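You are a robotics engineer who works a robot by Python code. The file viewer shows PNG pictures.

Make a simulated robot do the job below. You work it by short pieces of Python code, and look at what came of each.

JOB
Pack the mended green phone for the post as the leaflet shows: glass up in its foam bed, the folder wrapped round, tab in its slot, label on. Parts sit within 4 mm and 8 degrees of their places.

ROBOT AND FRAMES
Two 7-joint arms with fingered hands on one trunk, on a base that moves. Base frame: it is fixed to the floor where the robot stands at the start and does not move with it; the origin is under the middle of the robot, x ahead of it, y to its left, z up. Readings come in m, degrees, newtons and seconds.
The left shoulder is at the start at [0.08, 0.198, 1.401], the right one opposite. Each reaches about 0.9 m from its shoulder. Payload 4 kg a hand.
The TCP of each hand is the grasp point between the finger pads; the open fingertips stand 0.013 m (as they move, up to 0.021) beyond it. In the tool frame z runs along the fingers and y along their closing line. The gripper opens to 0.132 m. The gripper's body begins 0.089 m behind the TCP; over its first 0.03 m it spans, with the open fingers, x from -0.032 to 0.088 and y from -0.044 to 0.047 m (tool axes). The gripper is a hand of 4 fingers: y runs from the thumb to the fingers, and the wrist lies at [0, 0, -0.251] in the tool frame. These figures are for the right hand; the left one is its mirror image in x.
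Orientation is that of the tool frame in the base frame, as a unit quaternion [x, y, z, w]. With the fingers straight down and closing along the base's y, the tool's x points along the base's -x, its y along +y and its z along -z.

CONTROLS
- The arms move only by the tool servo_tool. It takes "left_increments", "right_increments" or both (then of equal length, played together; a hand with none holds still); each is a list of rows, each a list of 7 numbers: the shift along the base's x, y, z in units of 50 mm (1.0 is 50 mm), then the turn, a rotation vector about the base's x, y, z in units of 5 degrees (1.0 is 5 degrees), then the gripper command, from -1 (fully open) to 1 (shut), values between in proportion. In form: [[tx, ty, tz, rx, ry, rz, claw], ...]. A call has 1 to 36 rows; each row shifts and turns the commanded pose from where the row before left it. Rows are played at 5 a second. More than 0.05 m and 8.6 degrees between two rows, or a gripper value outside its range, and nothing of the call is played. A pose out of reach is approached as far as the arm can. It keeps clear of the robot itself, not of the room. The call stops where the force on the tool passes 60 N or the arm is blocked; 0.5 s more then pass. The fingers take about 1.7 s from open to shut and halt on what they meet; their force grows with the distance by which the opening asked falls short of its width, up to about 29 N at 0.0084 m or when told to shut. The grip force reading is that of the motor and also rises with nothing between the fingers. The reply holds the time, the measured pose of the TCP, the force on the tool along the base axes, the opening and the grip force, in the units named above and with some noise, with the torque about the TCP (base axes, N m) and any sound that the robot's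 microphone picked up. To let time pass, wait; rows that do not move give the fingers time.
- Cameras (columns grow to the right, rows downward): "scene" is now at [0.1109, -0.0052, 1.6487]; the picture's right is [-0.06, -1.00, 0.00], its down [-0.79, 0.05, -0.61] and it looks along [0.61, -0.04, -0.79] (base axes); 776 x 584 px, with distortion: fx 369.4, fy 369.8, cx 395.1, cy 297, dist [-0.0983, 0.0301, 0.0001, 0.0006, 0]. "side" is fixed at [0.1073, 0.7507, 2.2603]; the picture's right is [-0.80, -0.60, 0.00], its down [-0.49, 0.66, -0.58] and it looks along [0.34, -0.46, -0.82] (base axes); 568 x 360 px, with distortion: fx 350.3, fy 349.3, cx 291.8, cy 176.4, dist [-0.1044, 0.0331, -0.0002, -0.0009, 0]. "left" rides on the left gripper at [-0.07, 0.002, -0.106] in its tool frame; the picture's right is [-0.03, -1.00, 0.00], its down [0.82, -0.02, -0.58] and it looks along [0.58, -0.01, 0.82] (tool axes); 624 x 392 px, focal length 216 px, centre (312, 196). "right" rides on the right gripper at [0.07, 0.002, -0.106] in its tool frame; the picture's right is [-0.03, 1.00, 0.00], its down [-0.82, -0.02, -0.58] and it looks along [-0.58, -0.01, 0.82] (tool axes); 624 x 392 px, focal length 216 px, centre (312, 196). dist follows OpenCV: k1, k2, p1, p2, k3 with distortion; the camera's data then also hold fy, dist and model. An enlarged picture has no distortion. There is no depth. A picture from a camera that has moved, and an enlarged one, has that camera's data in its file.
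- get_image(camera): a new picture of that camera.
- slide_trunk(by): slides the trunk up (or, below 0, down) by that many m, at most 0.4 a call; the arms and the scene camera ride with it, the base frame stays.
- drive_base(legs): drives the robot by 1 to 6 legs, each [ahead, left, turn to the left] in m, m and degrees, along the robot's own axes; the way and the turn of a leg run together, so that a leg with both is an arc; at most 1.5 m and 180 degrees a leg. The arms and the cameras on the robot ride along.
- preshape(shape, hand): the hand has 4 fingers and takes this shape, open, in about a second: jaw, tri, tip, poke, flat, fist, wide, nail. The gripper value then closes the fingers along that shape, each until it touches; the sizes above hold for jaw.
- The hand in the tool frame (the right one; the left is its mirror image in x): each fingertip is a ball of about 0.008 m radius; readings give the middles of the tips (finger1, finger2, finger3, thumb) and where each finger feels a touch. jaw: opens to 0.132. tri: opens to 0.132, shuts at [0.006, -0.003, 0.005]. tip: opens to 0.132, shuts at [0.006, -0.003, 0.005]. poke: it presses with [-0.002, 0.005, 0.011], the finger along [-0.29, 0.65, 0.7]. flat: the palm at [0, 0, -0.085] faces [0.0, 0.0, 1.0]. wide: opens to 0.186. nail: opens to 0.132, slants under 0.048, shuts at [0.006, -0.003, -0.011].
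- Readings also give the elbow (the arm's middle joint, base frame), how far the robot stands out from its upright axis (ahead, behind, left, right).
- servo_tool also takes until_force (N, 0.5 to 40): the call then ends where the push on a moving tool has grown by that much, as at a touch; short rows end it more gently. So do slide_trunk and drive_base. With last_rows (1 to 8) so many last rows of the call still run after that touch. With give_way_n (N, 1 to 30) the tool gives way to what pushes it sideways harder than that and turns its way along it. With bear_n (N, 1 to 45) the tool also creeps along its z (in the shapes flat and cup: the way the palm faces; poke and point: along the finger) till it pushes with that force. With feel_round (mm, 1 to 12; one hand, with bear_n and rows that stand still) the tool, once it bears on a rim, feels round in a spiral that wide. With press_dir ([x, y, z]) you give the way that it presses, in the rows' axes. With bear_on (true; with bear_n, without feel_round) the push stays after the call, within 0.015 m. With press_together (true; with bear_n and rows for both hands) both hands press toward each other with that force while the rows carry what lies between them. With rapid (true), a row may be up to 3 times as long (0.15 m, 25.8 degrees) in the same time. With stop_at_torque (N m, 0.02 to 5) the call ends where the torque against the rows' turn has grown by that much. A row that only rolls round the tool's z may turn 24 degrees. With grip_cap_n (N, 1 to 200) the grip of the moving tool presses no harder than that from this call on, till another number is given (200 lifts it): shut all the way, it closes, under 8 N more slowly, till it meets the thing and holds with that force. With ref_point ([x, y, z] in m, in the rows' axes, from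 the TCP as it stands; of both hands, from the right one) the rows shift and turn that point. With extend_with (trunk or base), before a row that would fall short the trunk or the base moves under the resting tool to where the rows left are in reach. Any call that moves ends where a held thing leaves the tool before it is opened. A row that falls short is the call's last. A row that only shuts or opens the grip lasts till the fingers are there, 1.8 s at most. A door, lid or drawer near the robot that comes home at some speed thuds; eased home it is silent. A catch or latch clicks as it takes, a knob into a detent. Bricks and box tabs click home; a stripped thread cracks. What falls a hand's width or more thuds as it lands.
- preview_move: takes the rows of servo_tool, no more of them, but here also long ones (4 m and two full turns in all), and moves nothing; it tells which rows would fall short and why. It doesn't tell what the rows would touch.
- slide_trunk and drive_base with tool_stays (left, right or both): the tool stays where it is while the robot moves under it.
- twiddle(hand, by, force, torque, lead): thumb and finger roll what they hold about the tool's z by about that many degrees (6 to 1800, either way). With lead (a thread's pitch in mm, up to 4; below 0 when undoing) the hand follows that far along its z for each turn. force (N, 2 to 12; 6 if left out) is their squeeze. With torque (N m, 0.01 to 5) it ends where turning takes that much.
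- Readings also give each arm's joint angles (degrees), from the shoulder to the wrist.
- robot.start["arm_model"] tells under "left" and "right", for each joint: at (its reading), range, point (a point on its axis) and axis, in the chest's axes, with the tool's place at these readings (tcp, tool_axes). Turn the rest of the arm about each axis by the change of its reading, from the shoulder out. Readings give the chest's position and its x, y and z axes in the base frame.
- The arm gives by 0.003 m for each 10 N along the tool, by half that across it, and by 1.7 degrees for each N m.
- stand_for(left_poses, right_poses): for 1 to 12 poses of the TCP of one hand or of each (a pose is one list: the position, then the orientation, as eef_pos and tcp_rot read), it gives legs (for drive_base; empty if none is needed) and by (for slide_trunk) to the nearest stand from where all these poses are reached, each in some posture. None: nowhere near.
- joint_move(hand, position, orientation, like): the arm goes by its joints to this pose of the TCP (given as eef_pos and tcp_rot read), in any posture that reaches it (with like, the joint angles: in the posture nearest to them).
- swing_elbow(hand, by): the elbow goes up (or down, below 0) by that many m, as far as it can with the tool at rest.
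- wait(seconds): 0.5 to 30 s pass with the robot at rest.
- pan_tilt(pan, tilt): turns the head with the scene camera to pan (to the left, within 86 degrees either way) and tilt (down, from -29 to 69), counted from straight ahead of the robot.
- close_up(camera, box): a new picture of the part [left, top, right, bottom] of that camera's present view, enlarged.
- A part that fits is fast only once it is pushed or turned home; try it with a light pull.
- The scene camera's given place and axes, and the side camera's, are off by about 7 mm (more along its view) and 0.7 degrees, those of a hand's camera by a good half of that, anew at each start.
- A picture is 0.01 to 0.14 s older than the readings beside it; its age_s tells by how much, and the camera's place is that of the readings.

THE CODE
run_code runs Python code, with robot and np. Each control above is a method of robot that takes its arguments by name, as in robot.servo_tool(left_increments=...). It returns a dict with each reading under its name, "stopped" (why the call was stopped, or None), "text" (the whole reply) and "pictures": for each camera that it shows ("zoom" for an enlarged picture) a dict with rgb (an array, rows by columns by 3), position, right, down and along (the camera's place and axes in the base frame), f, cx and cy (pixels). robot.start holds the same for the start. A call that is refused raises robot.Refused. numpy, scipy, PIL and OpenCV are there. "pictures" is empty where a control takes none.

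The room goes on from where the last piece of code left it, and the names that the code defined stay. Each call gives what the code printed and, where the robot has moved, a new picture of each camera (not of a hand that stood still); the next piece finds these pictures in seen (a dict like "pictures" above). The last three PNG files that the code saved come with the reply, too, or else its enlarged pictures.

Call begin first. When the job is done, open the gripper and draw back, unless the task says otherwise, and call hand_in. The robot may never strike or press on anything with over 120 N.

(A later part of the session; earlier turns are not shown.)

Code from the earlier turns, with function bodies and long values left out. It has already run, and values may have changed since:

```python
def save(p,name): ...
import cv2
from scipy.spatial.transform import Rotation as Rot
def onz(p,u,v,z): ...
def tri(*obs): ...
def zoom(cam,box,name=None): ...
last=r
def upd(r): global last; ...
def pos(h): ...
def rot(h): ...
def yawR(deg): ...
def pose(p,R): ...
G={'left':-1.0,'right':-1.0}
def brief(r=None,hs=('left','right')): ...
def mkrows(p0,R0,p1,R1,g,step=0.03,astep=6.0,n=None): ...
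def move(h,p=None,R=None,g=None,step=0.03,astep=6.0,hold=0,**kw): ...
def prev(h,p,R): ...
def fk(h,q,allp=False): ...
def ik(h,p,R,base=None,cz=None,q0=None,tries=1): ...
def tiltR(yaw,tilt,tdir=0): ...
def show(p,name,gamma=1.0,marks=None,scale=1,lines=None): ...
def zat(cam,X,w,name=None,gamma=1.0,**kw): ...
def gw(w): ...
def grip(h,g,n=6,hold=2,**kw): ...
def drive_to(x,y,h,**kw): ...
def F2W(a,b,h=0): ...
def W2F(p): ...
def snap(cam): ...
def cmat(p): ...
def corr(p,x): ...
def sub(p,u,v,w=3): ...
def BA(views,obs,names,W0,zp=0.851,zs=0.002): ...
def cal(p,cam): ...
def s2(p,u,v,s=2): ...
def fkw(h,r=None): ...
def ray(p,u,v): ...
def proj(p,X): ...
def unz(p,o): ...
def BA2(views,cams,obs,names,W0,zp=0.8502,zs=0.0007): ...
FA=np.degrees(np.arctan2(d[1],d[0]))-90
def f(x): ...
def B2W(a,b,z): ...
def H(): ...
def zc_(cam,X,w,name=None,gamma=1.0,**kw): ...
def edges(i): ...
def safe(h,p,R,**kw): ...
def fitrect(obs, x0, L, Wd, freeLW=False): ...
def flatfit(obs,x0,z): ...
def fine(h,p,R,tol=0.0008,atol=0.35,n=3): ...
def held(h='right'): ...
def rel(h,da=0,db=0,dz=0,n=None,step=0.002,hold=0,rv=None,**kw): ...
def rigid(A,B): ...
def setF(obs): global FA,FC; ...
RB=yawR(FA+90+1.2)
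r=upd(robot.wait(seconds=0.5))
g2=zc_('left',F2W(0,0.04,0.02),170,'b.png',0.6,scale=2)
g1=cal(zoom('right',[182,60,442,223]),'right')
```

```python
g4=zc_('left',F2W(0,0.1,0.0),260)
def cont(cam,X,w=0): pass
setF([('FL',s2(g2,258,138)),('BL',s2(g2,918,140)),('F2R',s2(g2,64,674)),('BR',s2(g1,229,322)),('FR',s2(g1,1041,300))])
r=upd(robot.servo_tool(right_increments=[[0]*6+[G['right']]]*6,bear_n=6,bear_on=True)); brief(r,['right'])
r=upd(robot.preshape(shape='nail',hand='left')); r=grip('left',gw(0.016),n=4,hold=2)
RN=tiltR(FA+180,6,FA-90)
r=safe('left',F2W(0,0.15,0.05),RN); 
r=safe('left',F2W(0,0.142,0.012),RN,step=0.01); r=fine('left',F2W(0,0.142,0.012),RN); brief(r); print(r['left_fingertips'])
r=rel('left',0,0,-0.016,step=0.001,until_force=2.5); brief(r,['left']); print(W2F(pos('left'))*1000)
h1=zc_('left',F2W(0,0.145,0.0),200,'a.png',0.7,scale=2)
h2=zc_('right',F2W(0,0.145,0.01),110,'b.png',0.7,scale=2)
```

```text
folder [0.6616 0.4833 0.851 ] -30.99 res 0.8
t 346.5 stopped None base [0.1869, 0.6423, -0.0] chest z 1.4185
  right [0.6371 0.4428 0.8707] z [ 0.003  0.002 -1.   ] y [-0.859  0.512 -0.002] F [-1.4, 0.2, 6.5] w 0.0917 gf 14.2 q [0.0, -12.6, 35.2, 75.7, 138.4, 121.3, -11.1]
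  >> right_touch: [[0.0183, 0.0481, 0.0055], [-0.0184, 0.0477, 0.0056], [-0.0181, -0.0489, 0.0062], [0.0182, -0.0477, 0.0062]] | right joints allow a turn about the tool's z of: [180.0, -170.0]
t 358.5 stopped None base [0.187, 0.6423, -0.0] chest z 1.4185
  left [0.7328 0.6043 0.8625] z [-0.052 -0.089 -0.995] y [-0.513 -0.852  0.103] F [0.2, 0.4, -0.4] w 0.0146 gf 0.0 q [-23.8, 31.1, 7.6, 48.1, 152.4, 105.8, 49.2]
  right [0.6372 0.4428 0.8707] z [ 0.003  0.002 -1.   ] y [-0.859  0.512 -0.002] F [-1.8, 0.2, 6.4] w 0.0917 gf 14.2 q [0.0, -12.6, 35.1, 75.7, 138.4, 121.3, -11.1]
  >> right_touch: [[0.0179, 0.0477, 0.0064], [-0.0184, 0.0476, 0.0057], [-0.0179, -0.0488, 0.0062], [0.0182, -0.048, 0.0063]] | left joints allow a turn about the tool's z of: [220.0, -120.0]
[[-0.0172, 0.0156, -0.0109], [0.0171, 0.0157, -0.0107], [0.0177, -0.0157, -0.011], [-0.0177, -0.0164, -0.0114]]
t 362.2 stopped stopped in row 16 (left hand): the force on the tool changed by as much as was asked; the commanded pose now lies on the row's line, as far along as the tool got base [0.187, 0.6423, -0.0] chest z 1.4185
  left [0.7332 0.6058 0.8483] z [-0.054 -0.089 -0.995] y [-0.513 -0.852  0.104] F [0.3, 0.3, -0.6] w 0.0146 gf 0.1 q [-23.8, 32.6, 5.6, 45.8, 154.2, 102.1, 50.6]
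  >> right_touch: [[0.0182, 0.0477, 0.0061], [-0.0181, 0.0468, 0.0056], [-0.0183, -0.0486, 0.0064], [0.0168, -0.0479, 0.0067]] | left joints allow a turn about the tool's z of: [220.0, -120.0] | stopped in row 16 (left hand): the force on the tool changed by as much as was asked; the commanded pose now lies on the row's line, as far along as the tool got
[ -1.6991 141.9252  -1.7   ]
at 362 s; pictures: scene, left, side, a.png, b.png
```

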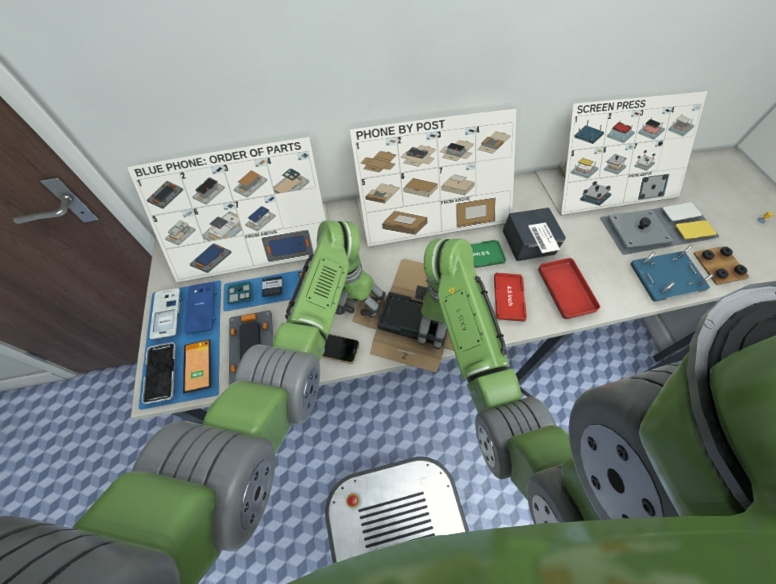

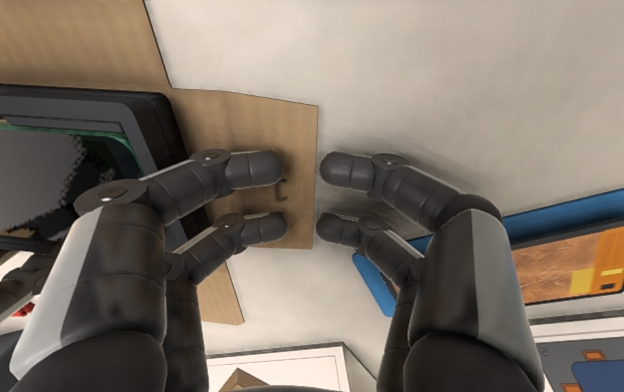

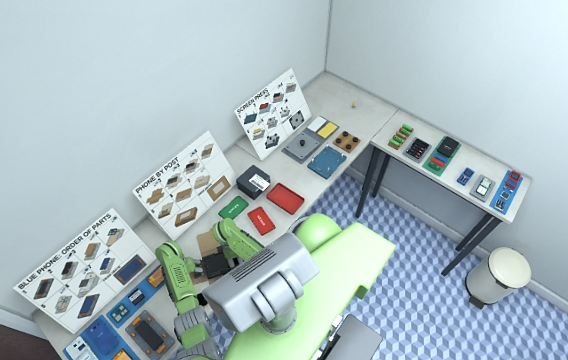

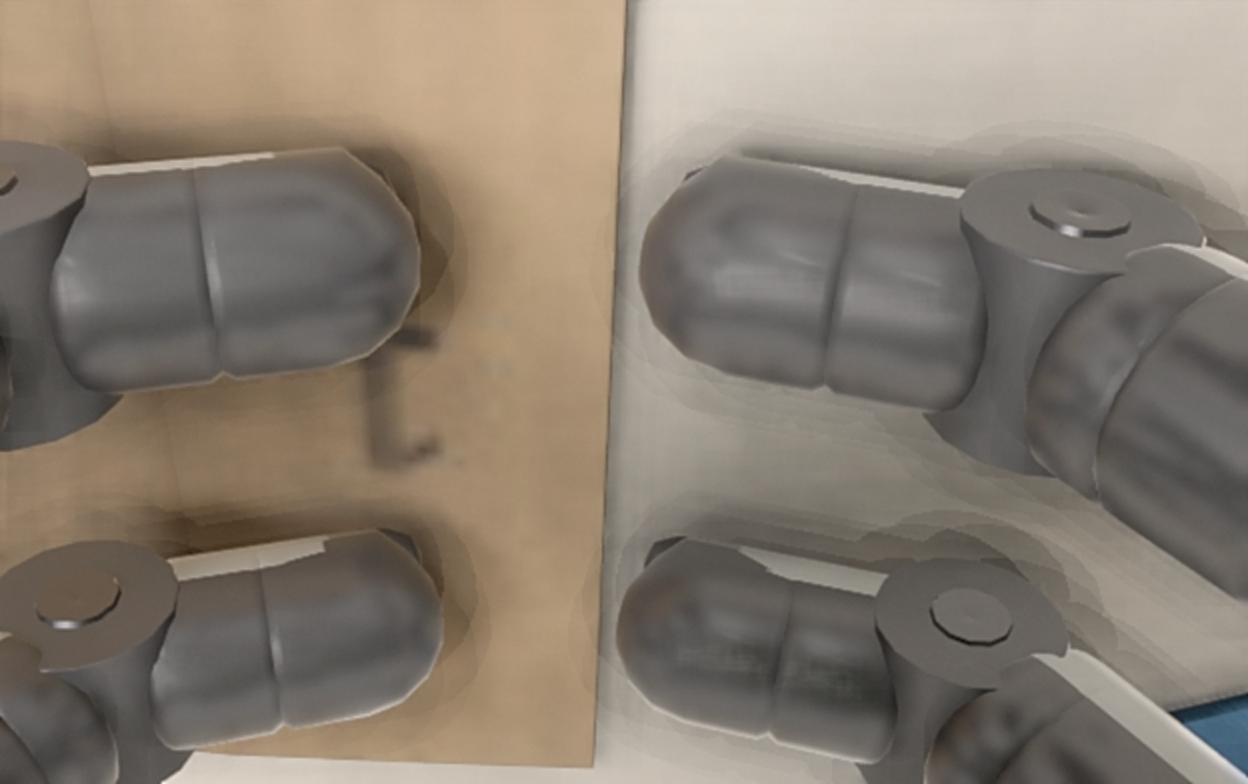

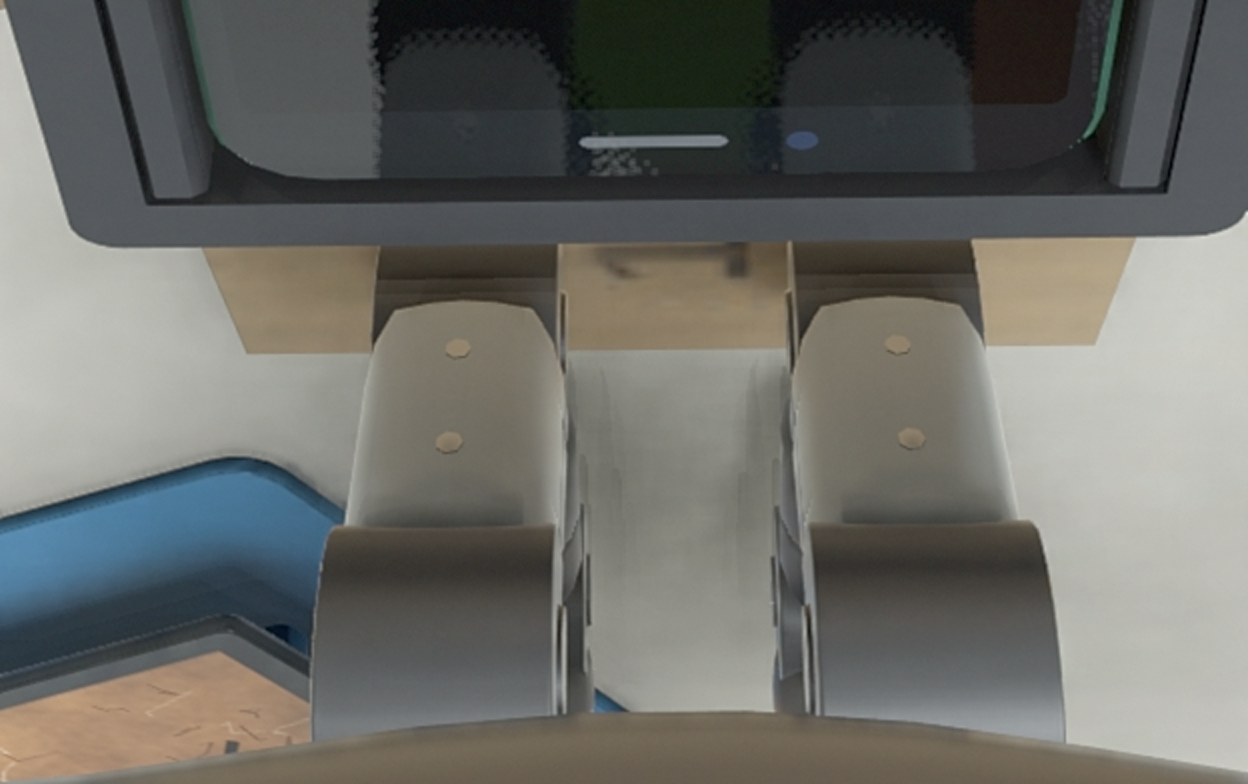

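```python
def Ff(h): return Rot.from_euler('z',-FA,degrees=True).apply(last[h+'_force']).round(1)
def touch(h): return [l for l in last['text'].split('\n') if l.startswith(h+'_touch')]
def st(h): print(h,(W2F(pos(h))*1000).round(1),'F',Ff(h),'w',last[h+'_grip_width'],touch(h),last['stopped'] or '', [l for l in last['text'].split('\n') if 'sound' in l or 'hear' in l or 'click' in l])
r=upd(robot.servo_tool(left_increments=[[0]*6+[G['left']]]*5,bear_n=3)); st('left')
for i in range(4):
    r=rel('left',0,-0.0025,0,n=3,hold=2,bear_n=3); st('left')
h1=zc_('left',F2W(0,0.145,0.0),200,'a.png',0.7,scale=2); st('right')
```

```text
left [ -0.6 141.4  -2.8] F [-1.3  1.1  3. ] w 0.015 ['left_touch: [-, -, [0.0177, -0.0169, -0.003], [-0.018, -0.0167, -0.0029]]']  []
left [ -0.7 138.1  -2.2] F [-0.4  0.5  3.6] w 0.0153 ['left_touch: [-, -, [0.0182, -0.0176, -0.003], [-0.0177, -0.0167, -0.0033]]']  []
left [  0.2 137.6  -2.4] F [ 0.  -0.4  4.4] w 0.016 ['left_touch: [-, -, [0.0179, -0.0167, -0.003], [-0.0174, -0.0171, -0.003]]']  []
left [ -0.6 135.8  -0.2] F [0.5 3.6 2.2] w 0.0166 ['left_touch: [-, -, [0.019, -0.0126, -0.0028], [-0.0184, -0.014, -0.0027]]']  []
left [ -0.4 134.4  -0.6] F [0.3 7.4 3.2] w 0.0166 ['left_touch: [-, -, [0.0174, -0.0125, -0.0036], [-0.0179, -0.0138, -0.0029]]']  []
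right [  0.  -47.5  20.7] F [-0.5 -3.4  6.1] w 0.0919 ['right_touch: [[0.0185, 0.0482, 0.0058], [-0.0178, 0.0471, 0.006], [-0.018, -0.049, 0.0064], [0.0183, -0.0478, 0.0051]]']  []
at 369 s; pictures: scene, left, side, a.png
```

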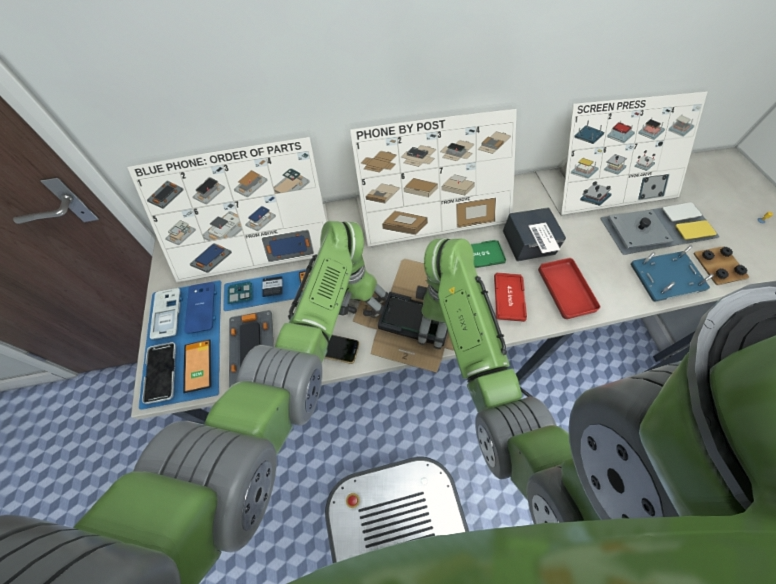

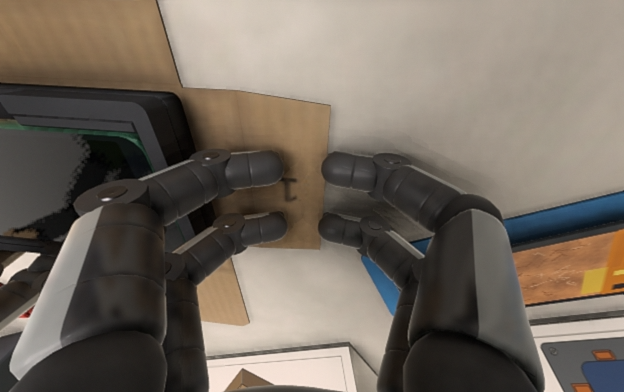

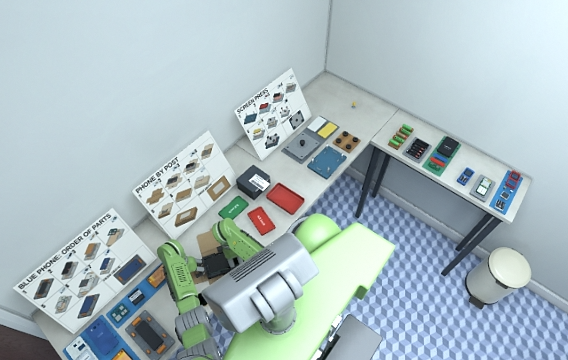

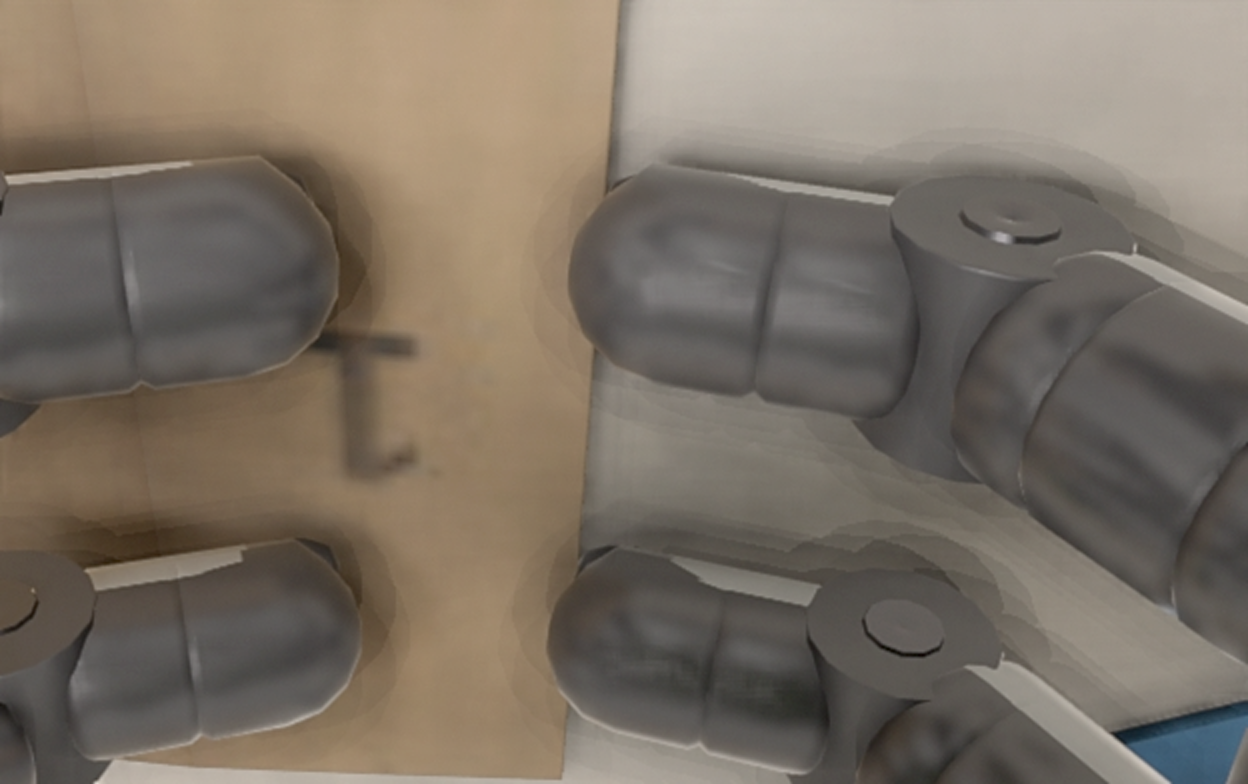

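```python
for i in range(3):
    r=rel('left',0,-0.0002*i,0.003,n=3,hold=2); st('left')
h1=zc_('left',F2W(0,0.135,0.0),300,'a.png',0.7,scale=2); st('right')
h2=zc_('right',F2W(0,0.145,0.01),110,'b.png',0.7)
```

```text
left [  0.6 134.7   0.8] F [ 0.1  6.5 -0.9] w 0.0155 ['left_touch: [-, -, [0.0187, -0.0112, -0.0036], [-0.0181, -0.0106, -0.0035]]']  []
left [ -0.3 134.    2.6] F [0.5 5.2 1.5] w 0.0156 ['left_touch: [-, -, [0.0192, -0.0109, -0.0027], [-0.0181, -0.0107, -0.0029]]']  []
left [ -0.1 131.9   6.9] F [ 0.7  4.3 -0.5] w 0.0156 ['left_touch: [-, -, [0.0191, -0.0111, -0.0029], [-0.018, -0.0116, -0.0027]]']  []
right [ -0.2 -47.4  20.7] F [ 0.5 -2.6  6.3] w 0.0919 ['right_touch: [[0.0178, 0.0472, 0.0055], [-0.0183, 0.0468, 0.0056], [-0.0178, -0.0492, 0.0057], [0.0178, -0.0481, 0.006]]']  []
at 373 s; pictures: scene, left, side, a.png, b.png
```

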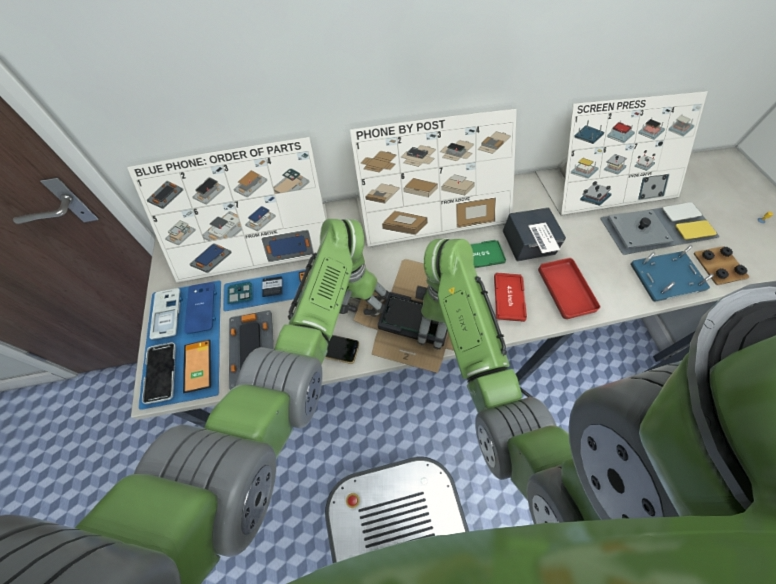

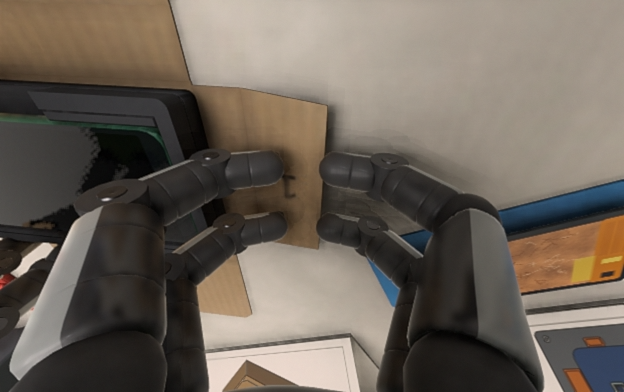

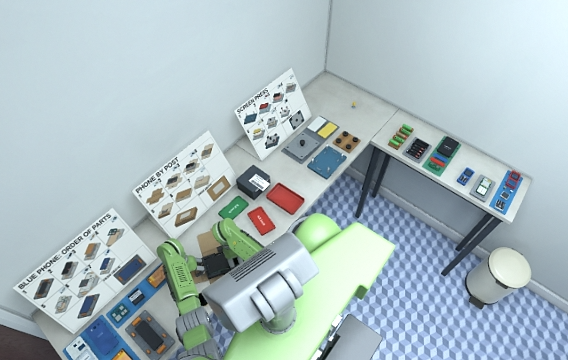

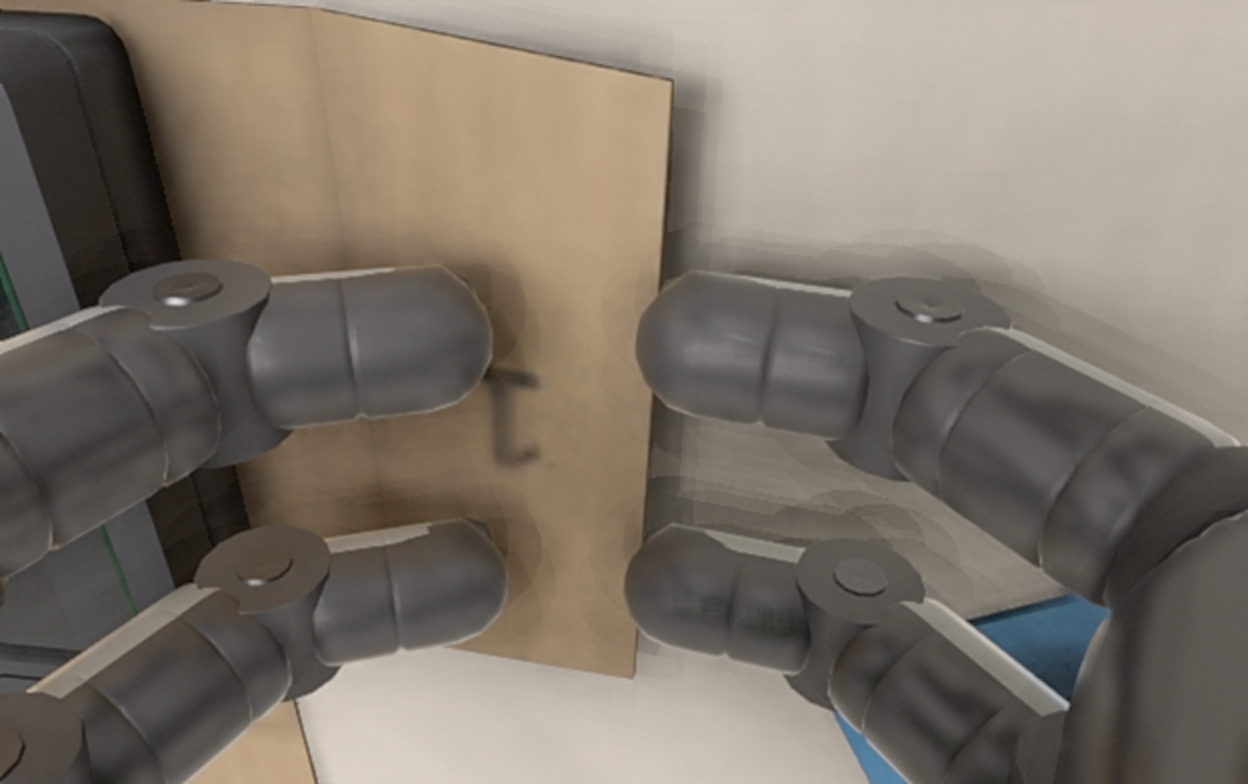

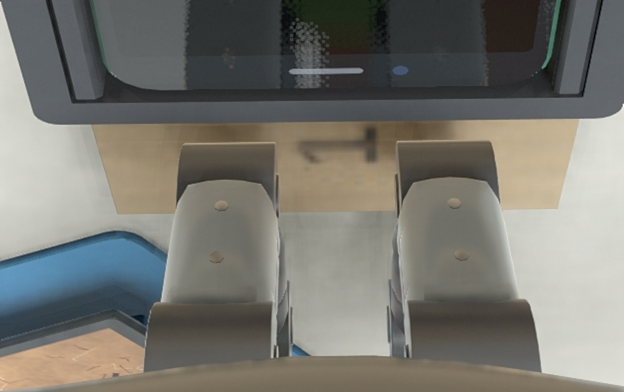

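```python
def onA(p,u,v,a):
    o,d=ray(p,u,v); o=W2F(o); d=Rot.from_euler('z',-FA,degrees=True).apply(d); return o+d*(a-o[0])/d[0]
def onB(p,u,v,b):
    o,d=ray(p,u,v); o=W2F(o); d=Rot.from_euler('z',-FA,degrees=True).apply(d); return o+d*(b-o[1])/d[1]
h3=cal(zoom('left',[130,20,390,183]),'left'); show(h3,'a.png',0.7,scale=2)
g1=cal(zoom('right',[182,60,442,223]),'right'); show(g1,'b.png',0.55,scale=1)
print('corner',onA(*s2(h1,672,80),-0.0443)*1000,onA(*s2(h1,634,679),0.0443)*1000,'crease',onA(*s2(h1,315,8),-0.0486)*1000)
print(tri(s2(h1,634,679),(h2,117,214))[0].round(4),W2F(tri(s2(h1,634,679),(h2,117,214))[0])*1000,W2F(tri(s2(h1,672,80),(h2,559,208))[0])*1000)
```

```text
corner [-44.3    143.4804   9.9317] [ 44.3    144.0662  11.2695] crease [-48.6    105.8028   6.3485]
[0.7726 0.5844 0.861 ] [ 43.0711 143.8579  11.0449] [-45.4625 143.2259  10.3867]
at 373 s; pictures: a.png, b.png
```

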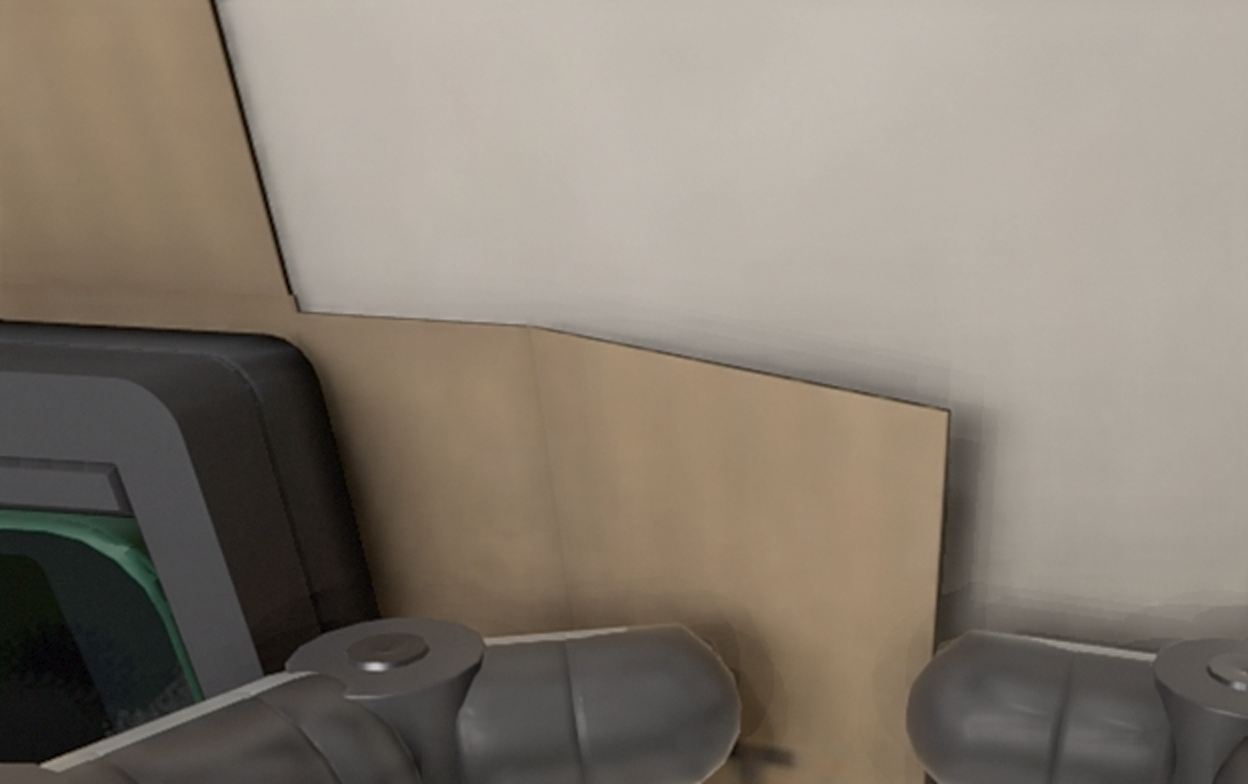

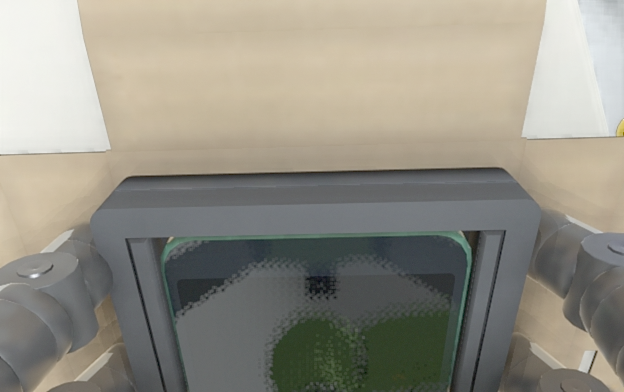

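```python
r=upd(robot.servo_tool(right_increments=[[0]*6+[G['right']]]*5,bear_n=10,bear_on=True)); st('right')
def arc(r,a0,a1): return r*(np.cos(np.radians(a1))-np.cos(np.radians(a0))), r*(np.sin(np.radians(a1))-np.sin(np.radians(a0)))
a=9
for a1 in (15,21,27,33):
    db,dz=arc(0.0633,a,a1); a=a1
    r=rel('left',0,db,dz,n=4,hold=2); st('left')
    if not touch('left'): break
h3=cal(zoom('left',[130,20,450,221]),'left'); show(h3,'a.png',0.7,scale=2)
h2=zc_('right',F2W(0,0.135,0.02),130,'b.png',0.7)
```

```text
right [ -0.3 -46.4  19.5] F [-0.6 -2.5  9.5] w 0.0919 ['right_touch: [[0.0174, 0.0478, 0.0056], [-0.018, 0.0465, 0.0058], [-0.0182, -0.0491, 0.0054], [0.0187, -0.0477, 0.0057]]']  []
left [ -1.  130.6  14.6] F [0.8 4.  0.7] w 0.0159 ['left_touch: [-, -, [0.0202, -0.0104, -0.0034], [-0.0183, -0.0108, -0.0024]]']  []
left [  0.4 129.3  19.6] F [-0.4  3.2  1.3] w 0.0156 ['left_touch: [-, -, [0.019, -0.0109, -0.0029], [-0.0174, -0.0107, -0.0033]]']  []
left [ -1.6 125.   25.7] F [0.5 2.8 1.7] w 0.0157 ['left_touch: [-, -, -, [-0.0186, -0.0115, -0.0029]]']  []
left [ -1.  120.5  31. ] F [ 0.2 -0.7 -0.2] w 0.0157 []  []
at 379 s; pictures: scene, left, side, a.png, b.png
```

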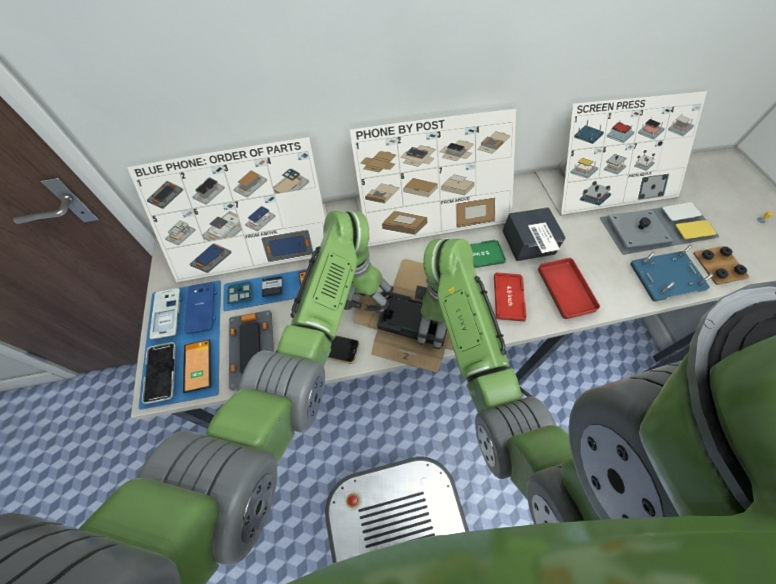

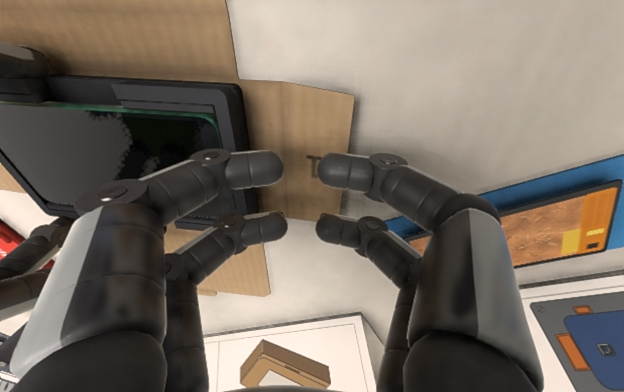

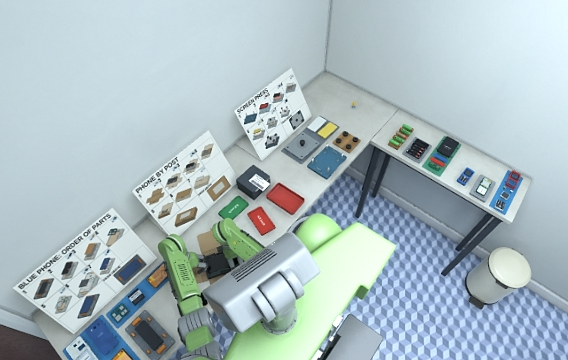

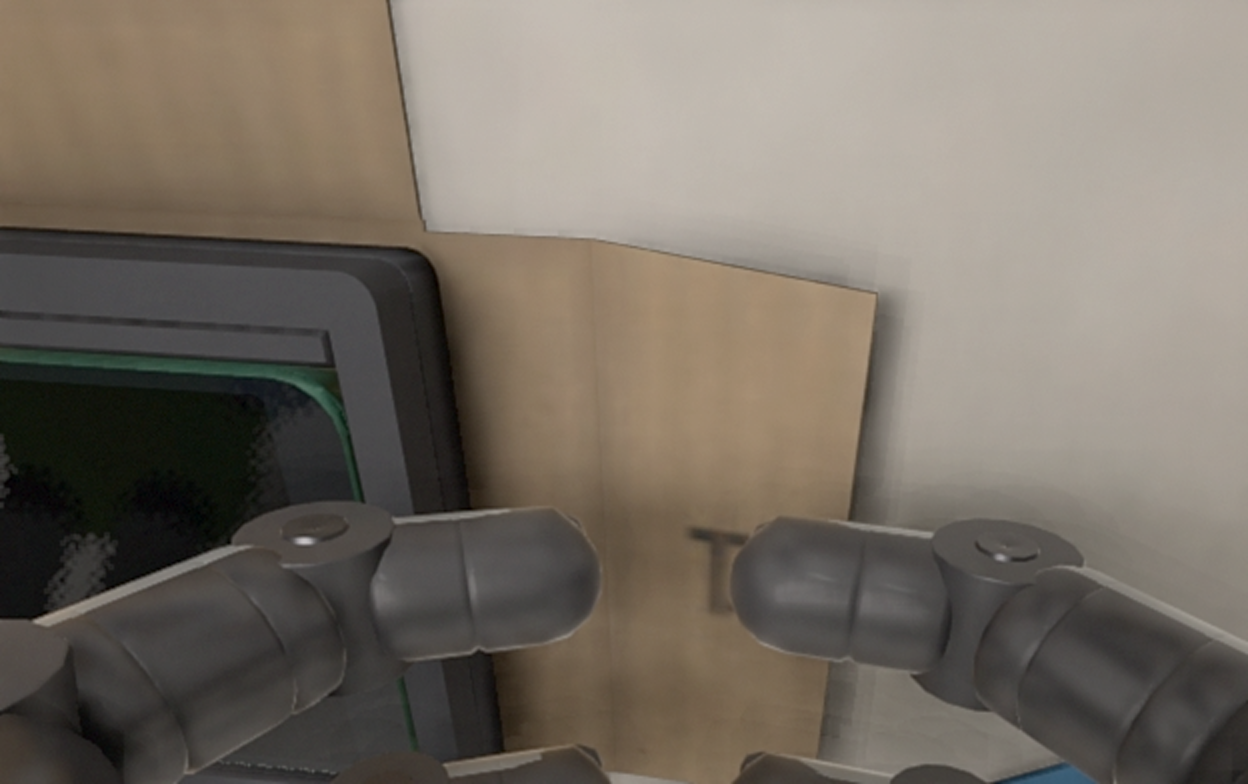

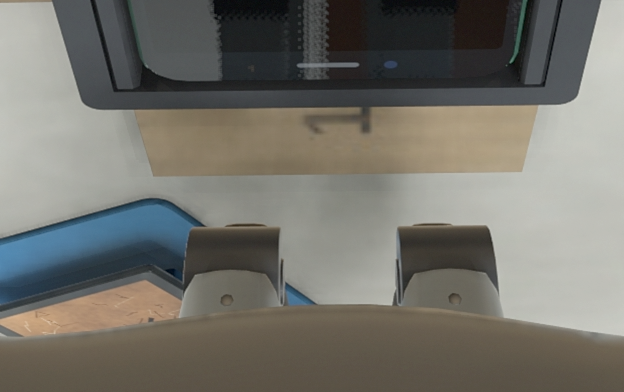

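```python
X,e=tri(s2(h3,877,293),(h2,522,172)); print('near corner',W2F(X)*1000,e)
print('crease',onA(*s2(h3,592,239),-0.0486)*1000,'base corner',W2F(onz(*s2(h3,426,231),0.851))*1000, 'far corner',onA(h2,153,176,0.0443)*1000)
r=upd(robot.wait(seconds=4))
h4=cal(zoom('left',[130,20,450,221]),'left')
print(np.abs(h4['rgb'].astype(int)-h3['rgb'])[120:170,410:460].mean(), cv2.phaseCorrelate(h3['rgb'][115:179,405:469,2].astype(np.float32),h4['rgb'][115:179,405:469,2].astype(np.float32)))
```

```text
near corner [-45.4029 142.283    9.1171] [0.0005, 0.0005]
crease [-48.6    103.5493   2.2969] base corner [-48.4058  79.6517   1.    ] far corner [ 44.3    154.8415   3.6031]
2.5676 ((-0.5990328005665475, -0.1731172818632558), 0.9654108751565218)
at 383 s; pictures: scene, side, 455_zoom.png
```

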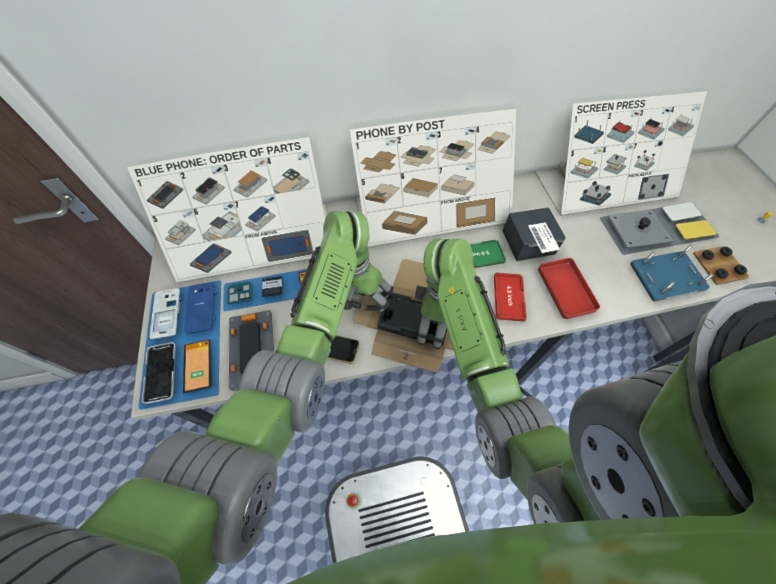

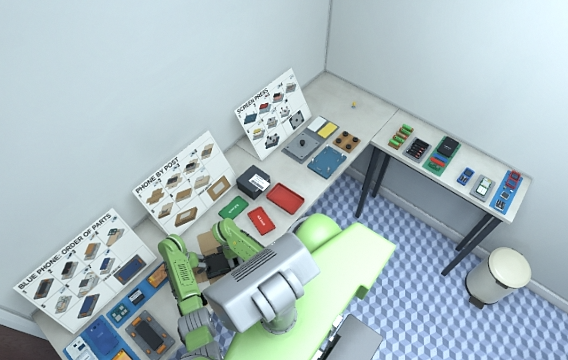

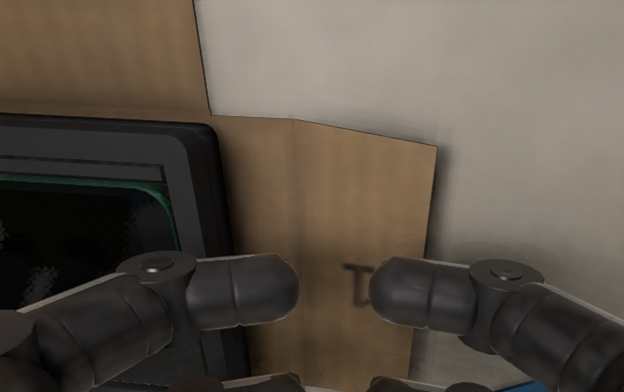

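```python
r=rel('left',0,0.03,0.01,step=0.01)
g1=cal(zoom('right',[182,60,442,223]),'right'); show(g1,'b.png',0.55,scale=2)
h3=cal(zoom('left',[100,20,420,221]),'left'); show(h3,'a.png',0.7,scale=2); st('right')
```

```text
right [ -0.4 -46.1  19.4] F [ 0.1 -2.6 10.6] w 0.0922 ['right_touch: [[0.0179, 0.0473, 0.0059], [-0.0181, 0.0473, 0.0057], [-0.0181, -0.0493, 0.0049], [0.018, -0.0498, 0.006]]']  []
at 385 s; pictures: scene, left, side, b.png, a.png
```

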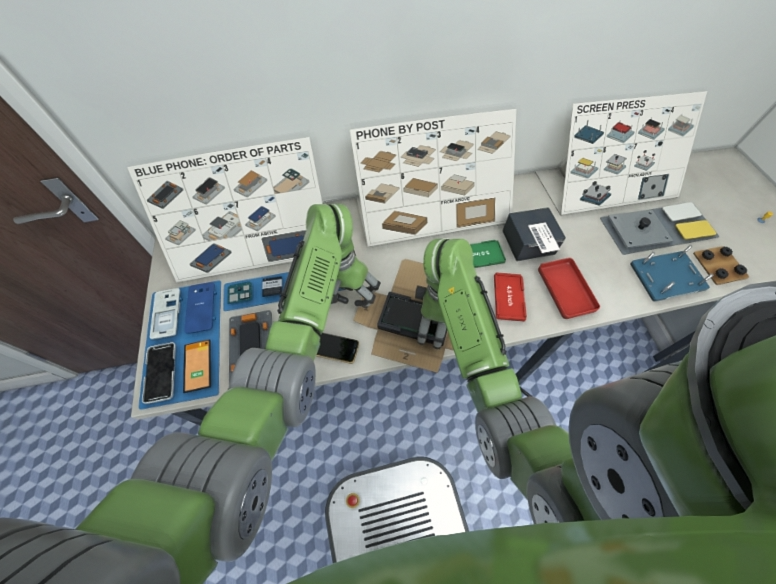

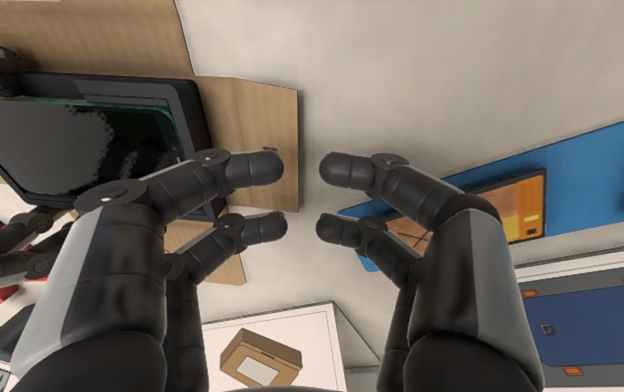

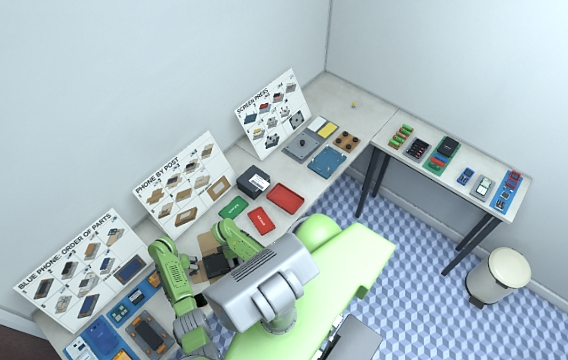

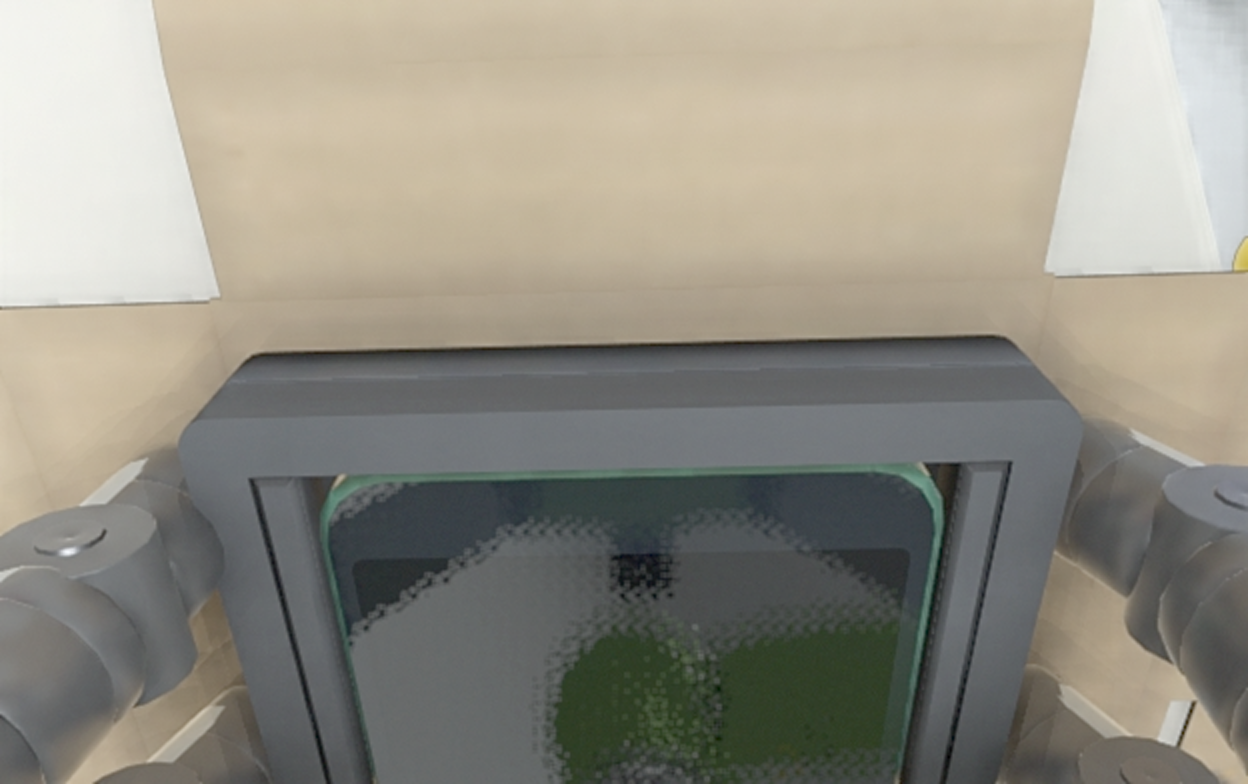

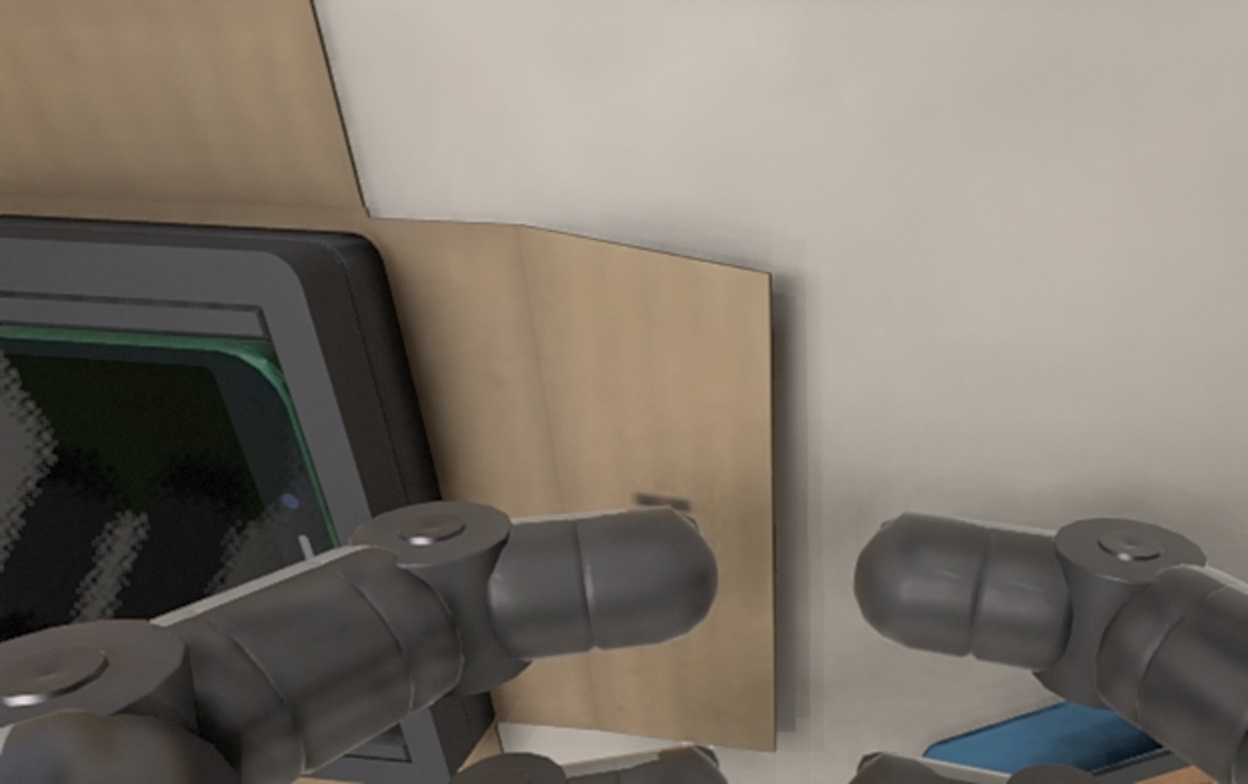

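```python
r=rel('right',0,0,0.008,step=0.0015,hold=2); st('right')
b0=W2F(pos('right'))[1]
r=rel('right',0,-0.0497-b0,0,n=3,hold=2); st('right')
r=rel('right',0,0,-0.010,step=0.001,until_force=3); r=upd(robot.wait(seconds=0.5)); st('right')
g1=cal(zoom('right',[182,60,442,223]),'right'); show(g1,'b.png',0.55,scale=2)
h3=cal(zoom('left',[100,20,420,221]),'left'); show(h3,'a.png',0.7,scale=2)
```

```text
right [  0.3 -46.8  21.6] F [ 1.1 -0.1 -1.5] w 0.0918 ['right_touch: [[0.0182, 0.0467, 0.0063], [-0.0187, 0.0467, 0.0058], [-0.018, -0.0489, 0.006], [0.0181, -0.0493, 0.006]]']  []
right [ -1.2 -49.   21.4] F [-0.1 -0.2 -1.2] w 0.0918 ['right_touch: [[0.0186, 0.0467, 0.0058], [-0.0178, 0.0476, 0.0062], [-0.0181, -0.0491, 0.0058], [0.0182, -0.0488, 0.0053]]']  []
right [ -1.  -49.5  19.1] F [-0.2  0.3 -0.6] w 0.0916 ['right_touch: [[0.0177, 0.0468, 0.0064], [-0.0181, 0.0477, 0.0064], [-0.0181, -0.0495, 0.0055], [0.018, -0.0494, 0.006]]']  []
at 390 s; pictures: scene, side, b.png, a.png
```

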